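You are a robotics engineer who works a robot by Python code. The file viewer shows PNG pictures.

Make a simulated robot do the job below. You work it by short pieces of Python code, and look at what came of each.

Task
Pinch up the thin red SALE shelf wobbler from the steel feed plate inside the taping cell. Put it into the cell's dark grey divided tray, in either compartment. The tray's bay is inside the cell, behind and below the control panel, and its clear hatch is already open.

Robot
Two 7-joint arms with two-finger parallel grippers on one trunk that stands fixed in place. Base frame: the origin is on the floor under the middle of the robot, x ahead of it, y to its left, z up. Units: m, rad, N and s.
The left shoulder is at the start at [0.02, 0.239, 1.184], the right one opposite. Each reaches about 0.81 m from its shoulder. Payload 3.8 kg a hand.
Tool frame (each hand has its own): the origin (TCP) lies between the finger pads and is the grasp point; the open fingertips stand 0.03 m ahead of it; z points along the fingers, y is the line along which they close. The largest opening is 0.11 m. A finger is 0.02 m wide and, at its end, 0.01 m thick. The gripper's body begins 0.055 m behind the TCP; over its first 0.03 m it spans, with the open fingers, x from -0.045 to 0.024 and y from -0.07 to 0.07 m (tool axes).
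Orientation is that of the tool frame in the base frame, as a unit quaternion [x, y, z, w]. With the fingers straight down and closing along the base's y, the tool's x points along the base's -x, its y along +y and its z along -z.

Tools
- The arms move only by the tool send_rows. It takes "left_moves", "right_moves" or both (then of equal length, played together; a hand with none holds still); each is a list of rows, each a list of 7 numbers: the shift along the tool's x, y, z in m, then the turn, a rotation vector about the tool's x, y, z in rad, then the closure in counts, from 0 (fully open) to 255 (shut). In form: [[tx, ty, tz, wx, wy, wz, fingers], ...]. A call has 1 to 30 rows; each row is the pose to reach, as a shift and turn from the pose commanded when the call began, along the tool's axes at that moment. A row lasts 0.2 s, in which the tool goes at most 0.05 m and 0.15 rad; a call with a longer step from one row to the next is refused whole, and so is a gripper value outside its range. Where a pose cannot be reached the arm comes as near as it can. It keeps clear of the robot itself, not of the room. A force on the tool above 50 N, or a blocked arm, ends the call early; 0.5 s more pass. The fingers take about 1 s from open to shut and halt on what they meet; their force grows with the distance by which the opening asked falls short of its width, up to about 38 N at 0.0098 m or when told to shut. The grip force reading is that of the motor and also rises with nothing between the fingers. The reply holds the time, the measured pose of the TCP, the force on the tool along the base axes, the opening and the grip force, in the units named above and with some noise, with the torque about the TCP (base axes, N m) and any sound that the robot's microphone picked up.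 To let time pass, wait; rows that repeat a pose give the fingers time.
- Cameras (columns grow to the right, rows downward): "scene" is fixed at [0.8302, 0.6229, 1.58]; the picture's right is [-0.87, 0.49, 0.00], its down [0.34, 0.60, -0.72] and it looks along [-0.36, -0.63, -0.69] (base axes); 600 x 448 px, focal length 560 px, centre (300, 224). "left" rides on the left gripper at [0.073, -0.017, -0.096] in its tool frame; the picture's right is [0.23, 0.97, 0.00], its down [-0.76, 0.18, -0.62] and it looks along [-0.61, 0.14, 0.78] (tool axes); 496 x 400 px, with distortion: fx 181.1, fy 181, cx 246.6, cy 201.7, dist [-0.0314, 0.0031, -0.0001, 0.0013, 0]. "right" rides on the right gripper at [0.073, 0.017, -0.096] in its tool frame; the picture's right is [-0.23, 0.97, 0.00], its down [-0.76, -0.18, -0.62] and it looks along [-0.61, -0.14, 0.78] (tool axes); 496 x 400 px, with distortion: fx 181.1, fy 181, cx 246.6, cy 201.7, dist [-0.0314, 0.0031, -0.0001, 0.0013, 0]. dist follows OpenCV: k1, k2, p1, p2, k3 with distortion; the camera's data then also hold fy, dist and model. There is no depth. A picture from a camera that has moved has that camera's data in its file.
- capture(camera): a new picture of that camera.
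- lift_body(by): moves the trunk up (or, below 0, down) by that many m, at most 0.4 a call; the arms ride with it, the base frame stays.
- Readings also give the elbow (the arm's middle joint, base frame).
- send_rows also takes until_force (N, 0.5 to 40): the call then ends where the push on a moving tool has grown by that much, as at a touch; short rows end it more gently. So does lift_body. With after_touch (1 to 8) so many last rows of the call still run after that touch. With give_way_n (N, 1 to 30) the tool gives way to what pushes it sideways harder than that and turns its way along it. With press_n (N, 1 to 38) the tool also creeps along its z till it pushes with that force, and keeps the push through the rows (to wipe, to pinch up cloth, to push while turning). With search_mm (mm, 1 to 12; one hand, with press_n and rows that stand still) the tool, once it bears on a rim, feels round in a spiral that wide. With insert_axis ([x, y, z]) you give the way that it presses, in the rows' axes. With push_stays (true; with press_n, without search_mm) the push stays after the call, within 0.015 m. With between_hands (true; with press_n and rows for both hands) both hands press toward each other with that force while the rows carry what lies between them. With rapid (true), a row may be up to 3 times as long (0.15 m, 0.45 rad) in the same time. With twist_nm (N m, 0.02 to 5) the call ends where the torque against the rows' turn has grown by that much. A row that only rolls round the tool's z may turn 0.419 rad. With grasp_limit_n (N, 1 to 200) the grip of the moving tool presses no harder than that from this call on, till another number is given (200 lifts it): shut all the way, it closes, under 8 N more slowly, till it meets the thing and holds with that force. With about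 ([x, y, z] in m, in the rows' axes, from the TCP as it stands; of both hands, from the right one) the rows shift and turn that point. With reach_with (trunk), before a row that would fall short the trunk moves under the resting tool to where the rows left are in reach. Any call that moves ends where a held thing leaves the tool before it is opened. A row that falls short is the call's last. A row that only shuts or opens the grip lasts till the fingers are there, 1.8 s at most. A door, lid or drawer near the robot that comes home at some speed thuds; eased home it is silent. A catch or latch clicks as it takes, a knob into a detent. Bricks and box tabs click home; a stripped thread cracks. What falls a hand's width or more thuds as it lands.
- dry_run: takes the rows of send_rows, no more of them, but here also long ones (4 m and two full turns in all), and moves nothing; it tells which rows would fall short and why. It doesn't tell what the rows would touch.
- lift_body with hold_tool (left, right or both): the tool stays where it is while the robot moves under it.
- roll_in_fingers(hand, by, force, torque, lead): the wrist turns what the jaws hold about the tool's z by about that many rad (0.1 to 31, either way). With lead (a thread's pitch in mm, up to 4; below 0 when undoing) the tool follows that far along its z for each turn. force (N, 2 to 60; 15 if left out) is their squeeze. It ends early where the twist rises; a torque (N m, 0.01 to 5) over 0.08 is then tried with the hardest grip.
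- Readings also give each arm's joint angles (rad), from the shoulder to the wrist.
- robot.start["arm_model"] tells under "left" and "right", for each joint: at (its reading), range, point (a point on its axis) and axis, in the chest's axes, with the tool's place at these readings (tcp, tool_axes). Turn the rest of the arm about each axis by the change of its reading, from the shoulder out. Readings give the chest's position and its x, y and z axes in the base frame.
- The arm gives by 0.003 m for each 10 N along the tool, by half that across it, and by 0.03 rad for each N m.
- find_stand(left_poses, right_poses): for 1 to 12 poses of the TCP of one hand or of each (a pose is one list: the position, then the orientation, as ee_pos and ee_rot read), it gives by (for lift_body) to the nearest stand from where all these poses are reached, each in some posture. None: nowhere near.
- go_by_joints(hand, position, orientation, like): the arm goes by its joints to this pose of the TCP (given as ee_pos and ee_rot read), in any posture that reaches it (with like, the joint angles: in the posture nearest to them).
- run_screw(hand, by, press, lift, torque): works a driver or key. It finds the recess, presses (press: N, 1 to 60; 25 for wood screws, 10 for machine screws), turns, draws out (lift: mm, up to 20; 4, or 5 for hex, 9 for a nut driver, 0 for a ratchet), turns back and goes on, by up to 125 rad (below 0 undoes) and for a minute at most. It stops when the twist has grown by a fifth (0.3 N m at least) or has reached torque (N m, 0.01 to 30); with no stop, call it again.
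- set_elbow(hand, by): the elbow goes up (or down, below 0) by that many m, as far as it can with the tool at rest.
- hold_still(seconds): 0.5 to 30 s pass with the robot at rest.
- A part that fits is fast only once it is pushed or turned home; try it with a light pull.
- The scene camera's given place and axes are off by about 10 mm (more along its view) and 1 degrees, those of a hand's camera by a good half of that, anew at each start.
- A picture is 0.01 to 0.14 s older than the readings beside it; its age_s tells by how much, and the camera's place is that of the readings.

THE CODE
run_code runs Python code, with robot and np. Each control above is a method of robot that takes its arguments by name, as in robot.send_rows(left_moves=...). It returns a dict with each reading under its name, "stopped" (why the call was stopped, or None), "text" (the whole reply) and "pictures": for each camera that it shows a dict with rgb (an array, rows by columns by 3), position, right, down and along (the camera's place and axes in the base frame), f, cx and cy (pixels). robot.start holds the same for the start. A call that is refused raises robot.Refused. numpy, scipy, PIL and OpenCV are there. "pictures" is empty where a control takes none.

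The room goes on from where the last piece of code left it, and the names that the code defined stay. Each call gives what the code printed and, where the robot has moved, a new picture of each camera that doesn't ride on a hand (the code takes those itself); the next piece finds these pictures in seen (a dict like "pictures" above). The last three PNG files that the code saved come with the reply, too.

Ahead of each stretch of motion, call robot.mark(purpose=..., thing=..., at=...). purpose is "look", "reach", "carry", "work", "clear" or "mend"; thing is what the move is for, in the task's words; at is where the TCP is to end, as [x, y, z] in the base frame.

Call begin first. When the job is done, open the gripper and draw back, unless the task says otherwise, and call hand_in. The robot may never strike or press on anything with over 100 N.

Request:
begin()

```text
The code runs in /workdir/runs/start0.
t: 0.0
left_ee_pos: [0.4286, 0.4036, 1.1904]
left_ee_rot: [0.001, 1.0, 0.0, 0.0]
left_contact_force: [0.1, 0.5, 0.0]
left_torque: [-0.06, 0.04, 0.02]
left_gripper_width: 0.11
left_grasp_force: 0.0
left_joint angles: [1.929, 1.093, -1.447, 1.564, 1.747, -2.011, 0.522]
left_elbow: [0.1799, 0.5124, 1.2521]
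right_ee_pos: [0.331, -0.5587, 1.113]
right_ee_rot: [0.0, 1.0, 0.0, 0.0]
right_contact_force: [0.0, -0.4, -0.1]
right_torque: [-0.01, 0.01, 0.02]
right_gripper_width: 0.1099
right_grasp_force: 0.1
right_joint angles: [0.028, 1.611, 0.3, 1.665, 1.646, -1.894, 0.112]
right_elbow: [0.0466, -0.5626, 1.2076]
trunk travel left (down, up): [-0.281, 0.289]
chest position: [0.0001, -0.0012, 1.1841]
chest axes: [[1.0, 0.0, 0.0], [0.0, 1.0, 0.0], [0.0, 0.0, 1.0]]
at 0 s; pictures: scene
```

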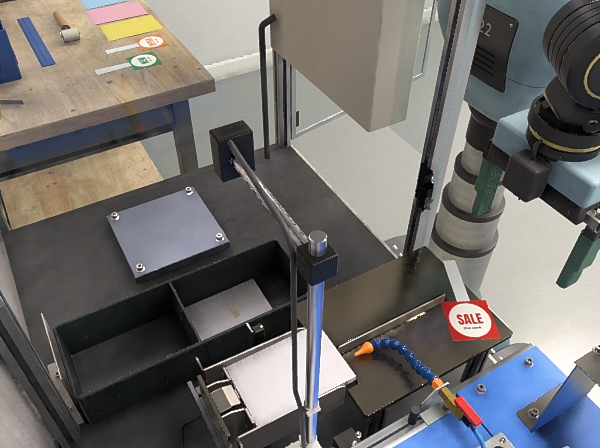

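```python
from PIL import Image
import cv2
print(robot.start.keys())
print(robot.start['arm_model'])
P={}
for c in ['scene','left','right']:
    r=robot.capture(camera=c)
    p=r['pictures'][c]; P[c]=p
    print(c,{k:v for k,v in p.items() if k!='rgb'})
    im=Image.fromarray(p['rgb']); im=im.resize((im.width*2,im.height*2),Image.LANCZOS); im.save(c+'.png')
```

```text
dict_keys(['stopped', 'text', 't', 'left_ee_pos', 'left_ee_rot', 'left_contact_force', 'left_torque', 'left_gripper_width', 'left_grasp_force', 'left_joint angles', 'left_elbow', 'right_ee_pos', 'right_ee_rot', 'right_contact_force', 'right_torque', 'right_gripper_width', 'right_grasp_force', 'right_joint angles', 'right_elbow', 'trunk travel left (down, up)', 'chest position', 'chest axes', 'pictures', 'arm_model'])
{'left': {'at': [1.92841, 1.09188, -1.4467, 1.56399, 1.74673, -2.0101, 0.52185], 'range': [[-1.15192, 2.96706], [-0.40143, 2.56563], [-2.56563, 2.56563], [0.03491, 2.51327], [-2.86234, 2.86234], [-2.00713, 2.00713], [-3.00197, 3.00197]], 'point': [[0.02, 0.1698, 0.0], [0.02, 0.2388, 0.0], [0.0618, 0.3246, 0.0156], [0.1823, 0.5114, 0.0646], [0.2696, 0.4948, 0.1097], [0.4284, 0.4034, 0.1958], [0.4284, 0.4034, 0.1408]], 'axis': [[0.0, -1.0, 0.0], [-0.35, 0.0, 0.9368], [-0.4317, -0.8875, -0.1613], [0.4502, -0.057, -0.8911], [-0.7845, 0.4513, -0.4252], [-0.4986, -0.8668, -0.0001], [0.0, -0.0001, 1.0]], 'slides': [False, False, False, False, False, False, False], 'tcp': [0.4284, 0.4034, 0.0058], 'tool_axes': [[-1.0, 0.0001, 0.0], [0.0001, 1.0, 0.0001], [0.0, 0.0001, -1.0]]}, 'right': {'at': [0.02862, 1.61146, 0.29932, 1.66417, 1.64532, -1.89316, 0.11083], 'range': [[-1.15192, 2.96706], [-0.40143, 2.56563], [-2.56563, 2.56563], [0.03491, 2.51327], [-2.86234, 2.86234], [-2.00713, 2.00713], [-3.00197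, 3.00197]], 'point': [[0.02, -0.1698, 0.0], [0.02, -0.2388, 0.0], [0.0199, -0.3354, 0.0039], [0.0476, -0.5606, 0.0226], [0.14, -0.58, 0.0549], [0.3307, -0.5587, 0.119], [0.3307, -0.5587, 0.064]], 'axis': [[0.0, -1.0, 0.0], [-0.9996, 0.0, -0.0287], [-0.0012, -0.9992, 0.0407], [-0.3222, 0.0389, 0.9459], [0.9427, 0.1052, 0.3168], [0.1109, -0.9938, -0.0002], [0.0, 0.0002, -1.0]], 'slides': [False, False, False, False, False, False, False], 'tcp': [0.3307, -0.5587, -0.071], 'tool_axes': [[-1.0, -0.0003, 0.0], [-0.0003, 1.0, 0.0002], [0.0, 0.0002, -1.0]]}}
scene {'position': array([0.8302, 0.6229, 1.58  ]), 'right': array([-0.8713,  0.4907,  0.    ]), 'down': array([ 0.3382,  0.6005, -0.7246]), 'along': array([-0.3556, -0.6314, -0.6891]), 'f': 559.8, 'cx': 300.0, 'cy': 224.0, 'age_s': 0.085}
left {'position': array([0.3549, 0.3876, 1.2859]), 'right': array([-2.259e-01,  9.742e-01, -2.000e-04]), 'down': array([0.7611, 0.1767, 0.6241]), 'along': array([ 0.608 ,  0.1408, -0.7814]), 'f': 181.1, 'cx': 246.6, 'cy': 201.7, 'fy': 181.0, 'dist': array([-0.0314,  0.0031, -0.0001,  0.0013,  0.    ]), 'model': 'radial', 'age_s': 0.086}
right {'position': array([ 0.2575, -0.5418,  1.2076]), 'right': array([ 2.270e-01,  9.739e-01, -5.000e-04]), 'down': array([ 0.7605, -0.1769,  0.6248]), 'along': array([ 0.6084, -0.1422, -0.7809]), 'f': 181.1, 'cx': 246.6, 'cy': 201.7, 'fy': 181.0, 'dist': array([-0.0314,  0.0031, -0.0001,  0.0013,  0.    ]), 'model': 'radial', 'age_s': 0.098}
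at 0 s; pictures: scene.png, left.png, right.png
```

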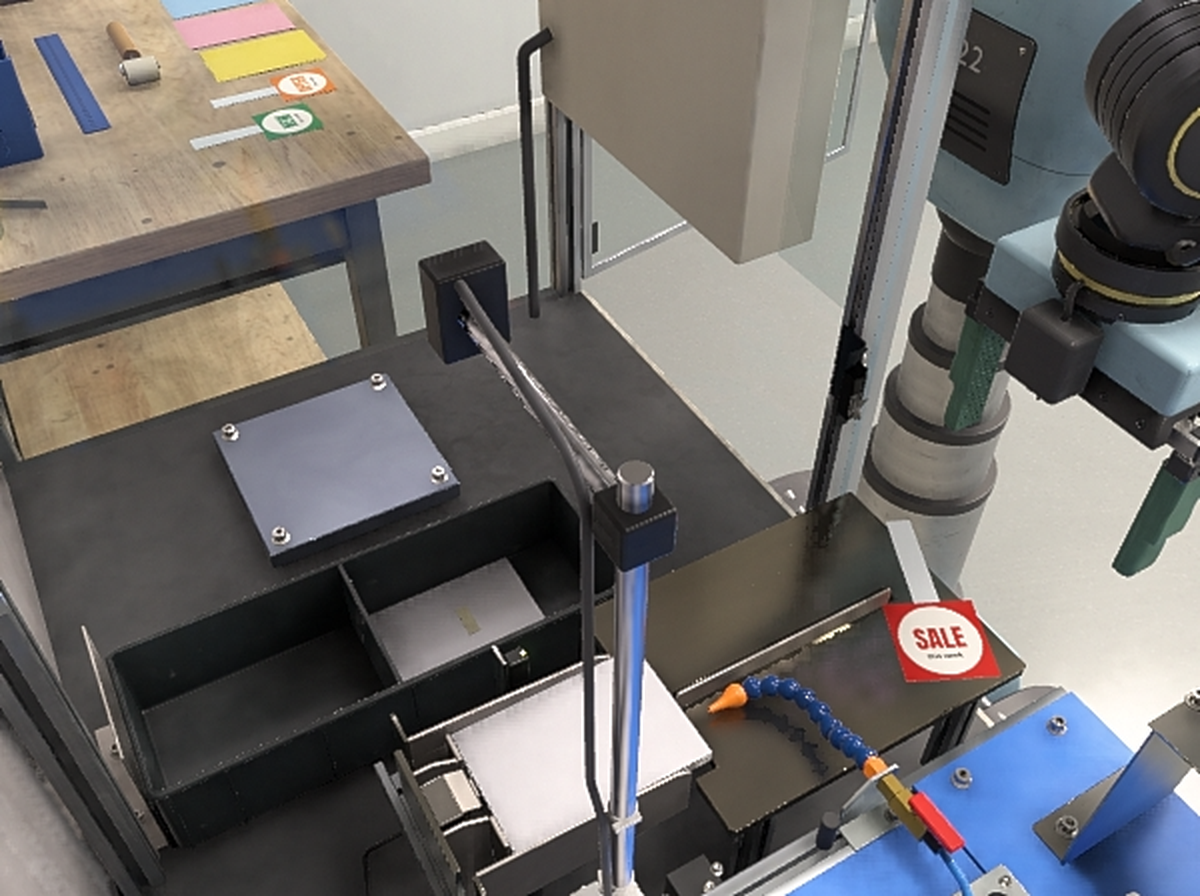

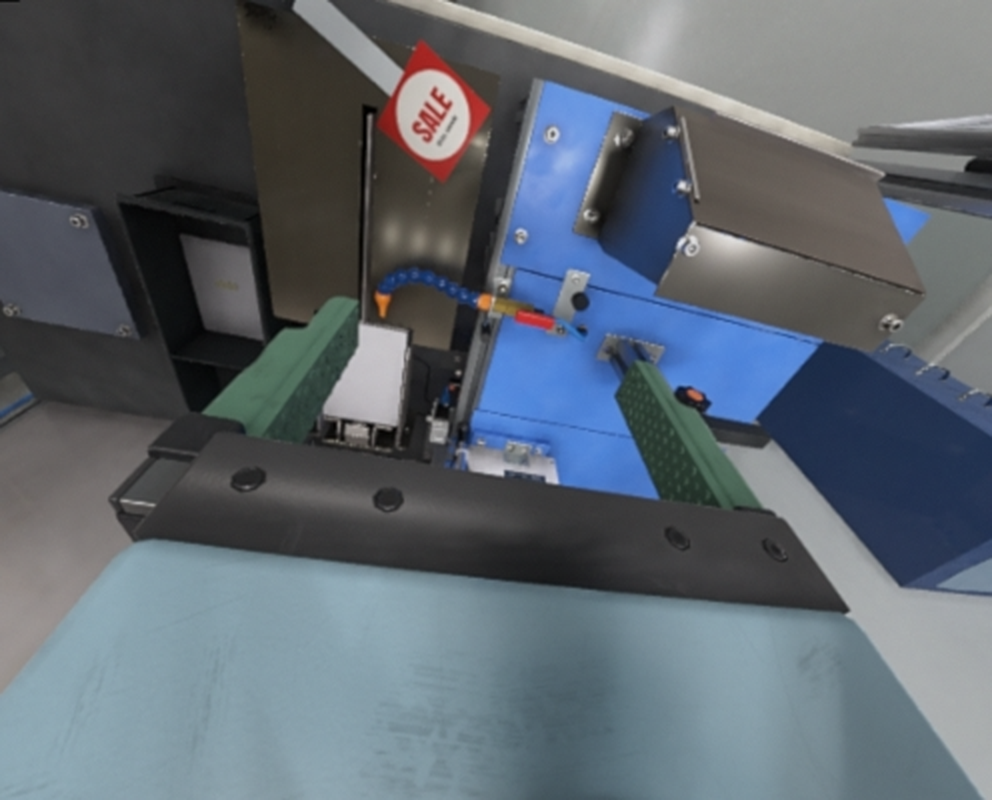

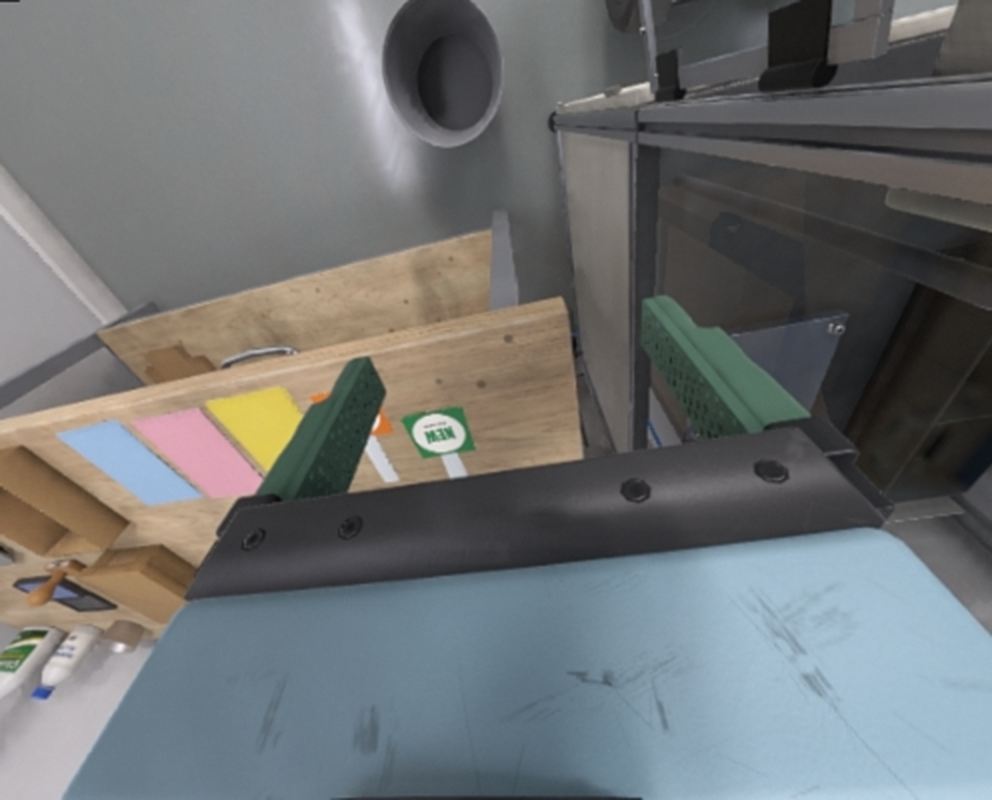

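```python
from scipy.spatial.transform import Rotation as Rot
def avg(cam,n=8):
    ps=[robot.capture(camera=cam)['pictures'][cam] for i in range(n)]
    p=dict(ps[-1]); p['rgb']=np.mean([q['rgb'].astype(float) for q in ps],0).round().astype(np.uint8)
    for k in ['position','right','down','along']:
        p[k]=np.mean([q[k] for q in ps],0)
    return p
def crop(p,x0,y0,x1,y1,s,name,gamma=1.0,grid=20):
    a=p['rgb'][y0:y1,x0:x1].astype(float)/255
    a=(a**gamma*255).astype(np.uint8)
    a=cv2.resize(a,None,fx=s,fy=s,interpolation=cv2.INTER_CUBIC)
    a=np.ascontiguousarray(a)
    if grid:
        for x in range((x0//grid+1)*grid,x1,grid):
            X=int((x-x0+0.5)*s); cv2.line(a,(X,0),(X,8),(0,255,0),1); cv2.putText(a,str(x),(X-12,20),0,0.4,(0,255,0),1)
        for y in range((y0//grid+1)*grid,y1,grid):
            Y=int((y-y0+0.5)*s); cv2.line(a,(0,Y),(8,Y),(0,255,0),1); cv2.putText(a,str(y),(10,Y+4),0,0.4,(0,255,0),1)
    Image.fromarray(a).save(name)
def ray(p,u,v):
    if 'dist' in p:
        K=np.array([[p['f'],0,p['cx']],[0,p['fy'],p['cy']],[0,0,1]])
        x,y=cv2.undistortPointsIter(np.array([[[u,v]]],float),K,np.array(p['dist']),None,None,(3,100,1e-9))[0,0]
    else:
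        x,y=(u-p['cx'])/p['f'],(v-p['cy'])/p['f']
    d=x*p['right']+y*p['down']+p['along']
    return np.array(p['position']),d/np.linalg.norm(d)
def tri(*obs):
    A=np.zeros((3,3));b=np.zeros(3);rs=[ray(*o) for o in obs]
    for o,d in rs:
        M=np.eye(3)-np.outer(d,d);A+=M;b+=M@o
    X=np.linalg.solve(A,b)
    return X.round(4),[round(float(np.linalg.norm(np.cross(X-o,d))),4) for o,d in rs]
def onz(p,u,v,z):
    o,d=ray(p,u,v);return (o+d*(z-o[2])/d[2]).round(4)
def proj(p,X):
    X=np.atleast_2d(X)-p['position']
    c=np.stack([X@p['right'],X@p['down'],X@p['along']],1)
    K=np.array([[p['f'],0,p['cx']],[0,p.get('fy',p['f']),p['cy']],[0,0,1]])
    return cv2.projectPoints(c,np.zeros(3),np.zeros(3),K,np.array(p.get('dist',np.zeros(5))))[0][:,0]
S0=avg('scene');L0=avg('left');R0=avg('right')
crop(S0,380,220,540,380,6,'a.png',0.7)
crop(L0,100,0,280,130,6,'b.png',0.7)
crop(S0,0,0,600,448,2,'c.png',0.55,50)
```

```text
at 0 s; pictures: a.png, b.png, c.png
```

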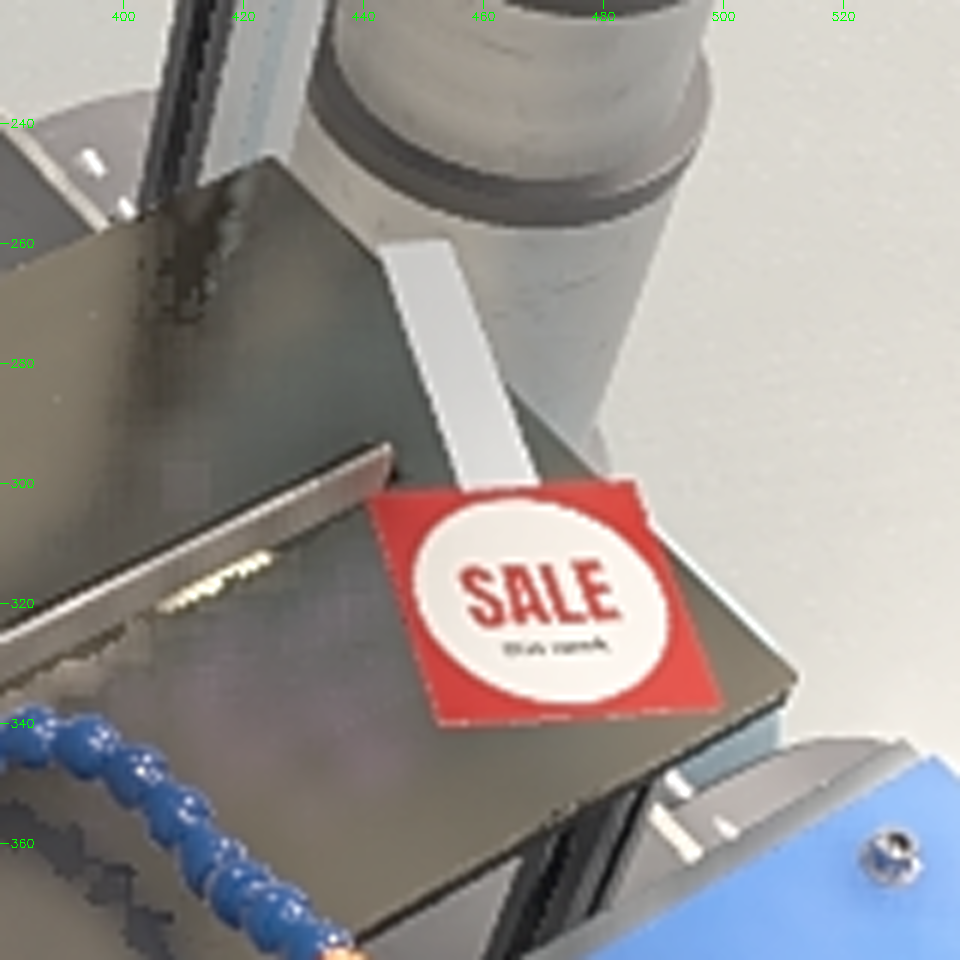

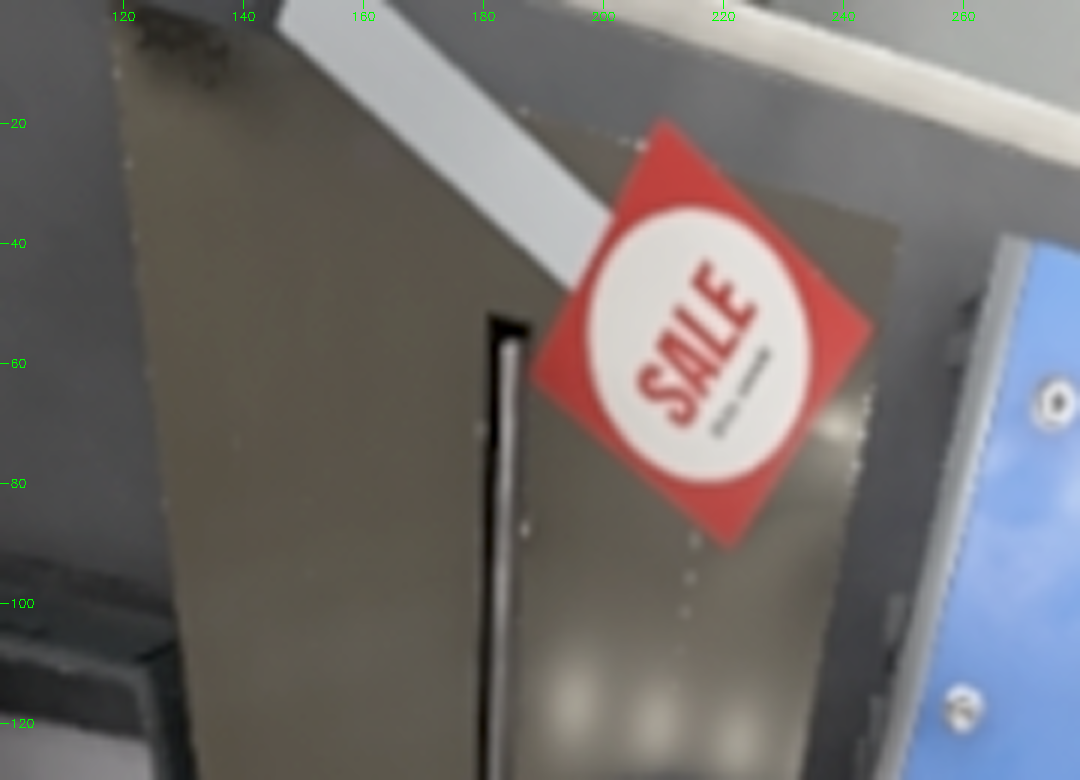

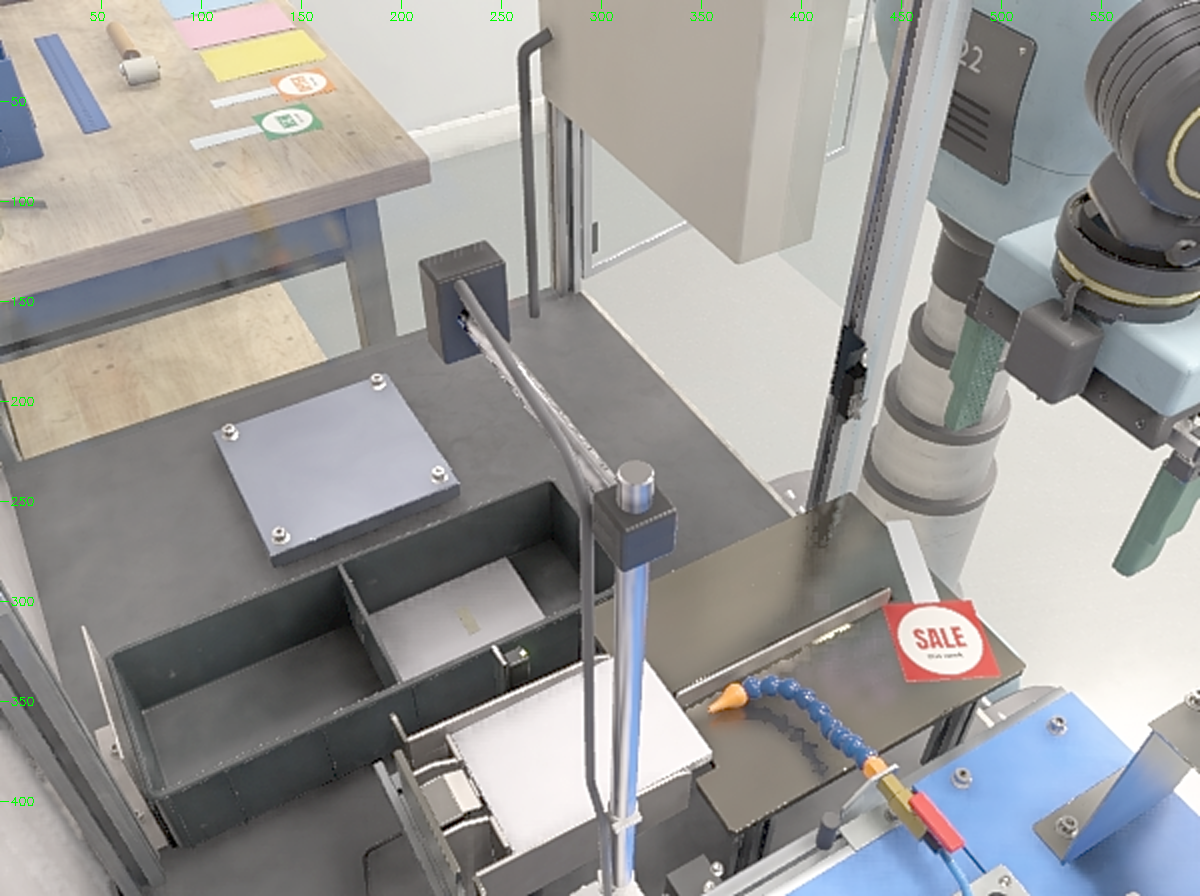

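```python
pairs={'TL':((440.3,301.8),(187.5,61.7)),'TR':((485.3,299.3),(210,18.8)),'BR':((500.2,337.7),(245.7,53.8)),'BL':((452.8,340.3),(221.2,91.3)),
'stemL':((442.2,260.3),(145.7,4.2)),'plateC':((512.5,332.5),(249.8,37.5)),'rail':((443.8,293.5),(184.5,56.5))}
for k,(a,b) in pairs.items(): print(k,tri((S0,*a),(L0,*b)))
crop(L0,0,60,220,250,5,'a.png',0.55)
crop(S0,20,200,330,448,4,'b.png',0.55)
crop(S0,300,280,600,448,4,'c.png',0.7)
```

```text
TL (array([0.3838, 0.2794, 0.9147]), [0.014, 0.014])
TR (array([0.3256, 0.312 , 0.9232]), [0.0139, 0.0139])
BR (array([0.3543, 0.3726, 0.9242]), [0.0133, 0.0133])
BL (array([0.4141, 0.342 , 0.9189]), [0.013, 0.013])
stemL (array([0.3263, 0.2146, 0.9121]), [0.0145, 0.0145])
plateC (array([0.334 , 0.3747, 0.926 ]), [0.0128, 0.0128])
rail (array([0.3774, 0.2771, 0.9271]), [0.0146, 0.0146])
at 0 s; pictures: a.png, b.png, c.png
```

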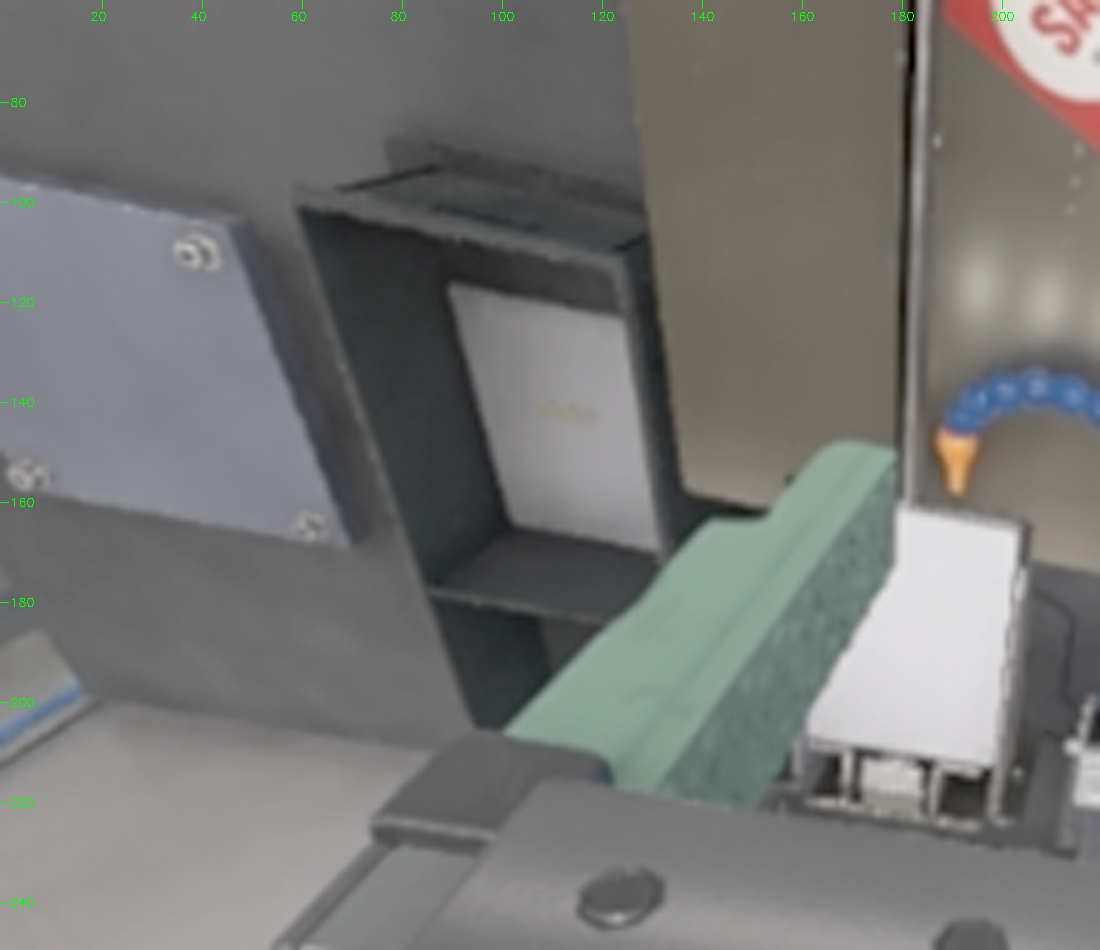

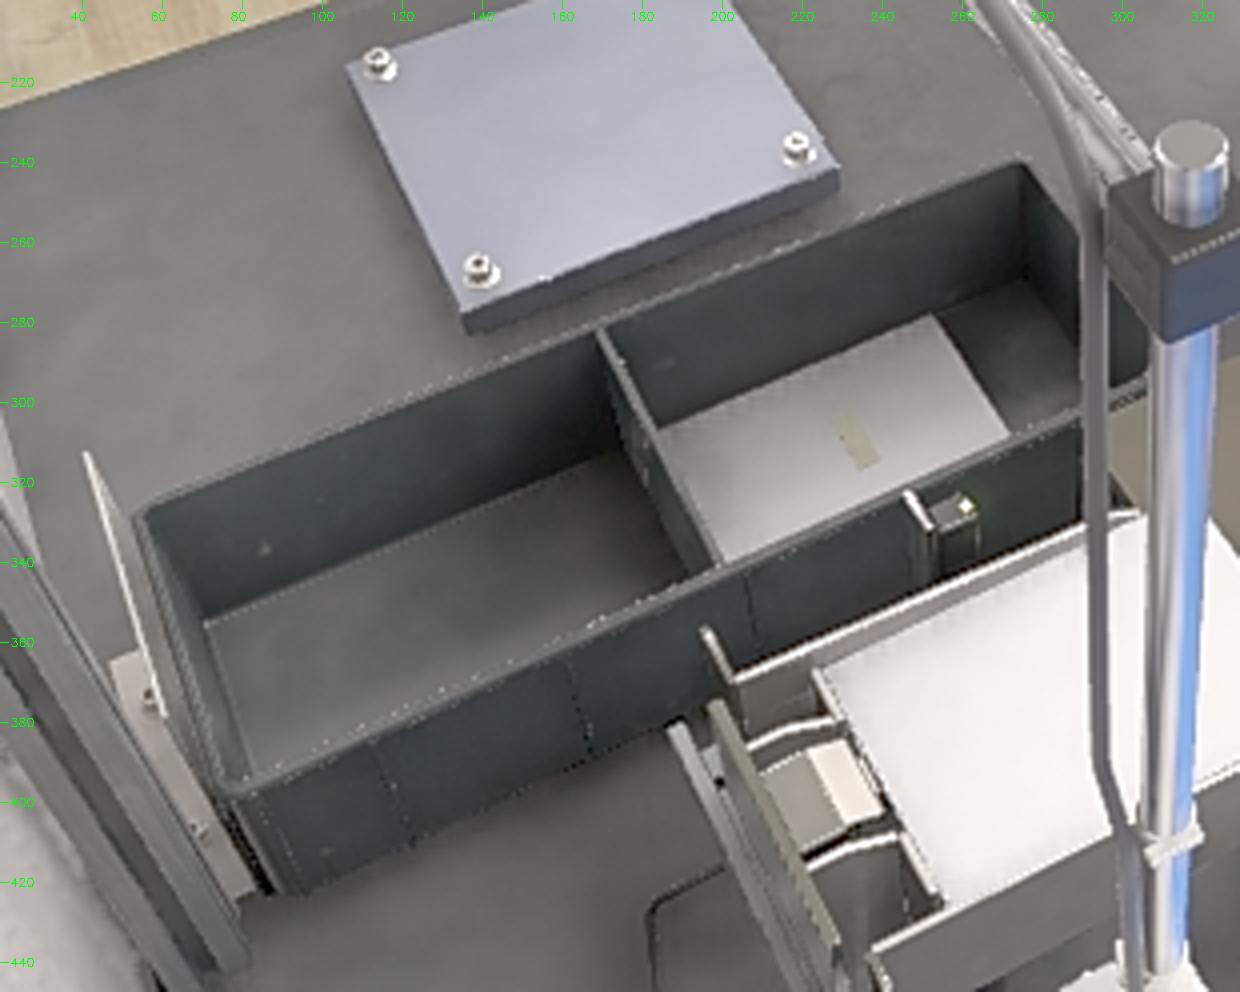

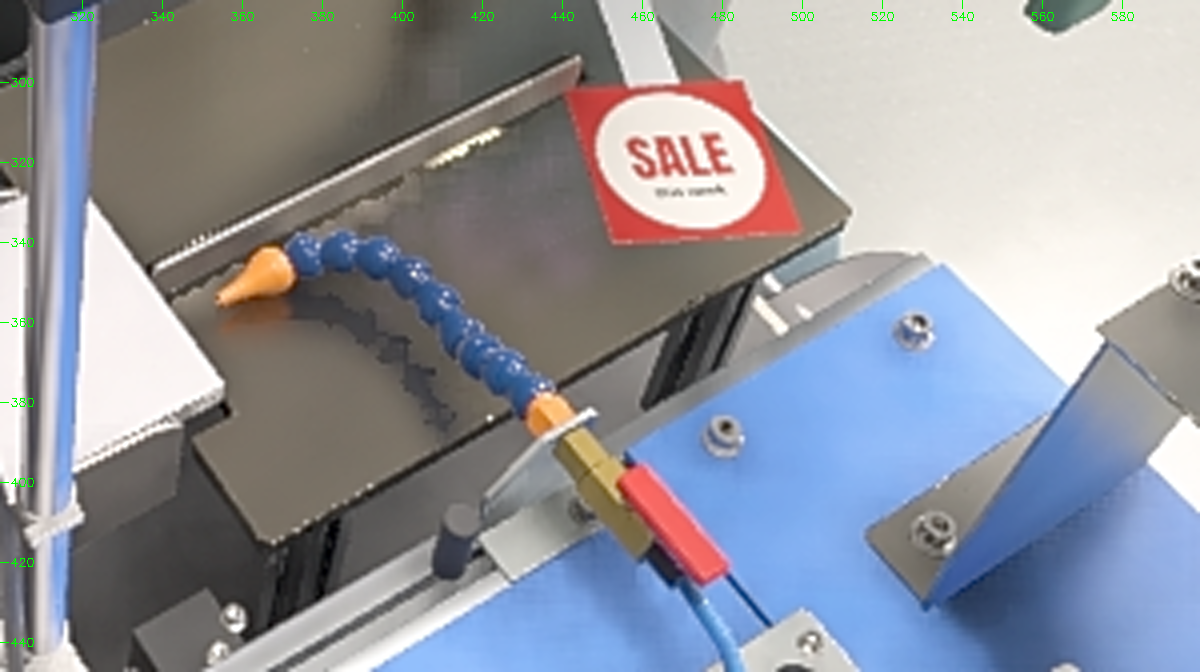

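```python
crop(S0,460,130,600,300,6,'a.png',0.7,10)
crop(L0,230,20,400,260,4,'b.png',0.7)
crop(L0,90,130,220,240,8,'c.png',0.7,10)
```

```text
at 0 s; pictures: a.png, b.png, c.png
```

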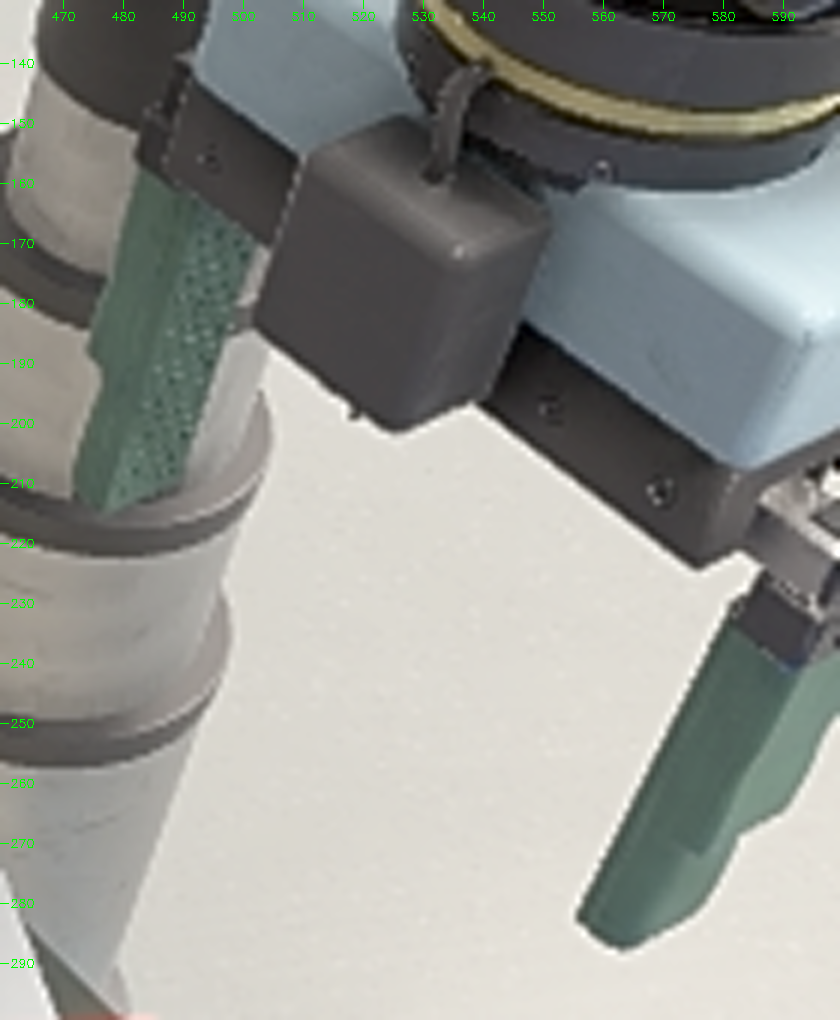

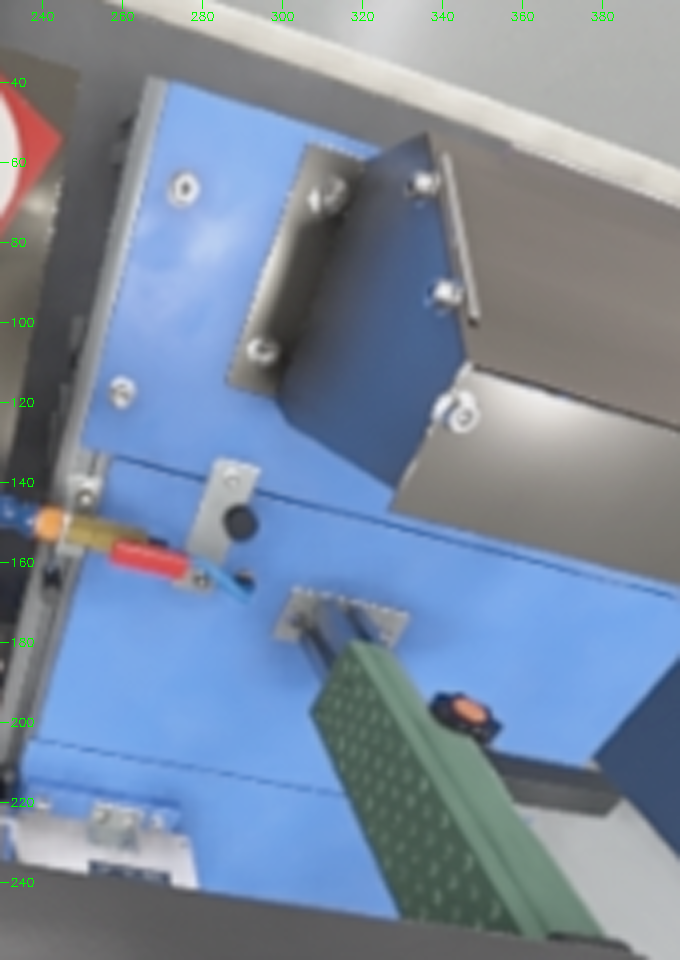

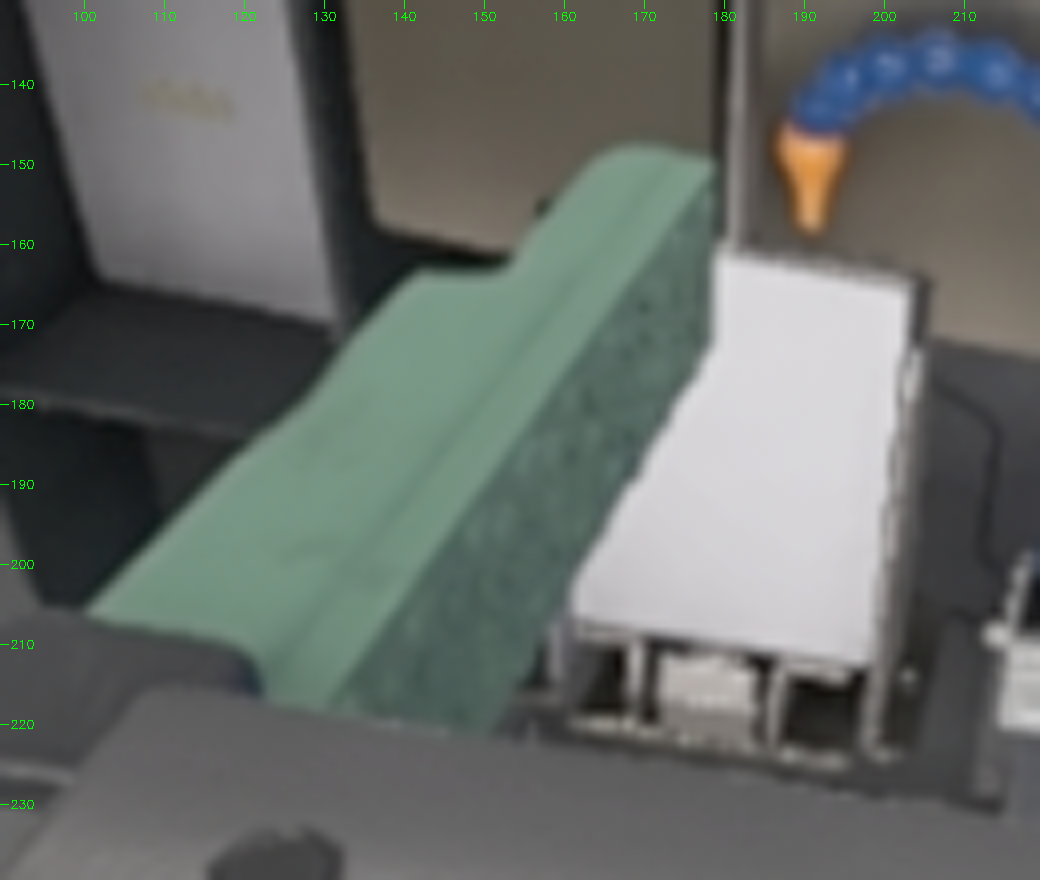

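```python
from scipy.optimize import least_squares
st=robot.start
p0=np.array(st['left_ee_pos']);Rt0=Rot.from_quat(st['left_ee_rot']).as_matrix()
def tl(v):return p0+Rt0@np.array(v)
tipsS=[((-.01,-.055,.03),(477.5,214.8)),((.01,-.055,.03),(489.8,210.3)),((-.01,.055,.03),(555.7,282.3))]
tipsL=[((.01,-.055,.03),(178.7,149.5)),((-.01,-.055,.03),(178.9,172.6)),((.01,.055,.03),(317.8,180.3)),((-.01,.055,.03),(307.3,197.5))]
for v,uv in tipsS: print('S',proj(S0,tl(v)),uv)
for v,uv in tipsL: print('L',proj(L0,tl(v)),uv)
def c2(x0,y0,s): return lambda X,Y:(x0+X/s-.5,y0+Y/s-.5)
sb=c2(20,200,4);sc=c2(300,280,4);la=c2(0,60,5);lb=c2(230,20,4);lc=c2(90,130,8)
pairs.update({
'bp1':(sb(839,168),la(234,216)),'bp2':(sb(465,315),la(336,544)),
'scr1':(sb(797,143),la(190,254)),'scr2':(sb(479,263),la(307,526)),'scr3':(sb(377,57),la(22,474)),
'trayFR':(sb(1022,160),la(294,196)),'divR':(sb(600,331),la(430,592)),
'paper':(sb(932,314),la(448,283)),'tape':(sb(856,442),la(568,411)),
'noz':(sc(218,299),lc(811,232)),
'stk1':(sc(225,383),lc(912,282)),'stk2':(sb(817,670),lc(572,620)),'stk3':(sb(948,905),lc(872,662)),
'bs1':(sc(916,324),lb(185,187)),'bs2':(sc(725,429),lb(121,391)),'bs3':(sc(937,527),lb(262,349)),
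'bcorner':(sc(944,263),lb(168,79)),'brk':(sc(865,537),lb(228,381)),'brk2':(sc(1097,329),lb(389,511)),
})
for k,(a,b) in pairs.items(): print(k,tri((S0,*a),(L0,*b)))
```

```text
S [[492.31311804 230.3612459 ]] (477.5, 214.8)
S [[506.11753306 224.08899225]] (489.8, 210.3)
S [[574.02692622 300.76274432]] (555.7, 282.3)
L [[175.06364298 151.3433346 ]] (178.7, 149.5)
L [[175.28767347 174.61193807]] (178.9, 172.6)
L [[313.95667816 180.56658046]] (317.8, 180.3)
L [[303.71124147 199.43299336]] (307.3, 197.5)
TL (array([0.3838, 0.2794, 0.9147]), [0.014, 0.014])
TR (array([0.3256, 0.312 , 0.9232]), [0.0139, 0.0139])
BR (array([0.3543, 0.3726, 0.9242]), [0.0133, 0.0133])
BL (array([0.4141, 0.342 , 0.9189]), [0.013, 0.013])
stemL (array([0.3263, 0.2146, 0.9121]), [0.0145, 0.0145])
plateC (array([0.334 , 0.3747, 0.926 ]), [0.0128, 0.0128])
rail (array([0.3774, 0.2771, 0.9271]), [0.0146, 0.0146])
bp1 (array([ 0.5609, -0.1414,  0.7541]), [0.0134, 0.0134])
bp2 (array([ 0.7588, -0.1372,  0.7666]), [0.0059, 0.0059])
scr1 (array([ 0.5784, -0.1525,  0.7737]), [0.0113, 0.0113])
scr2 (array([ 0.7443, -0.1499,  0.7758]), [0.0112, 0.0112])
scr3 (array([ 0.7462, -0.3253,  0.7721]), [0.0096, 0.0096])
trayFR (array([ 0.513 , -0.0251,  0.8402]), [0.012, 0.012])
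divR (array([ 0.7192, -0.0163,  0.8497]), [0.01, 0.01])
paper (array([ 0.5667, -0.0167,  0.7717]), [0.0121, 0.0121])
tape (array([0.6289, 0.0349, 0.7724]), [0.012, 0.012])
noz (array([0.5528, 0.2968, 0.9248]), [0.0124, 0.0124])
stk1 (array([0.5655, 0.3232, 0.9193]), [0.0135, 0.0135])
stk2 (array([0.7158, 0.2236, 0.9198]), [0.0105, 0.0105])
stk3 (array([0.7125, 0.3222, 0.9206]), [0.0129, 0.0129])
bs1 (array([0.3591, 0.4226, 0.9415]), [0.012, 0.012])
bs2 (array([0.4375, 0.4192, 0.9337]), [0.0121, 0.0121])
bs3 (array([0.4054, 0.4755, 0.9378]), [0.0104, 0.0104])
bcorner (array([0.3292, 0.4075, 0.9361]), [0.0114, 0.0114])
brk (array([0.4228, 0.4664, 0.9311]), [0.0115, 0.0115])
brk2 (array([0.419 , 0.4894, 1.0792]), [0.0102, 0.0102])
at 0 s; pictures: none, as the robot has not moved
```

```python
crop(S0,250,0,500,270,4,'a.png',0.7,20)
crop(S0,190,100,360,300,5,'b.png',0.6,20)
crop(R0,260,0,496,280,4,'c.png',0.55,20)
```

```text
at 0 s; pictures: a.png, b.png, c.png
```

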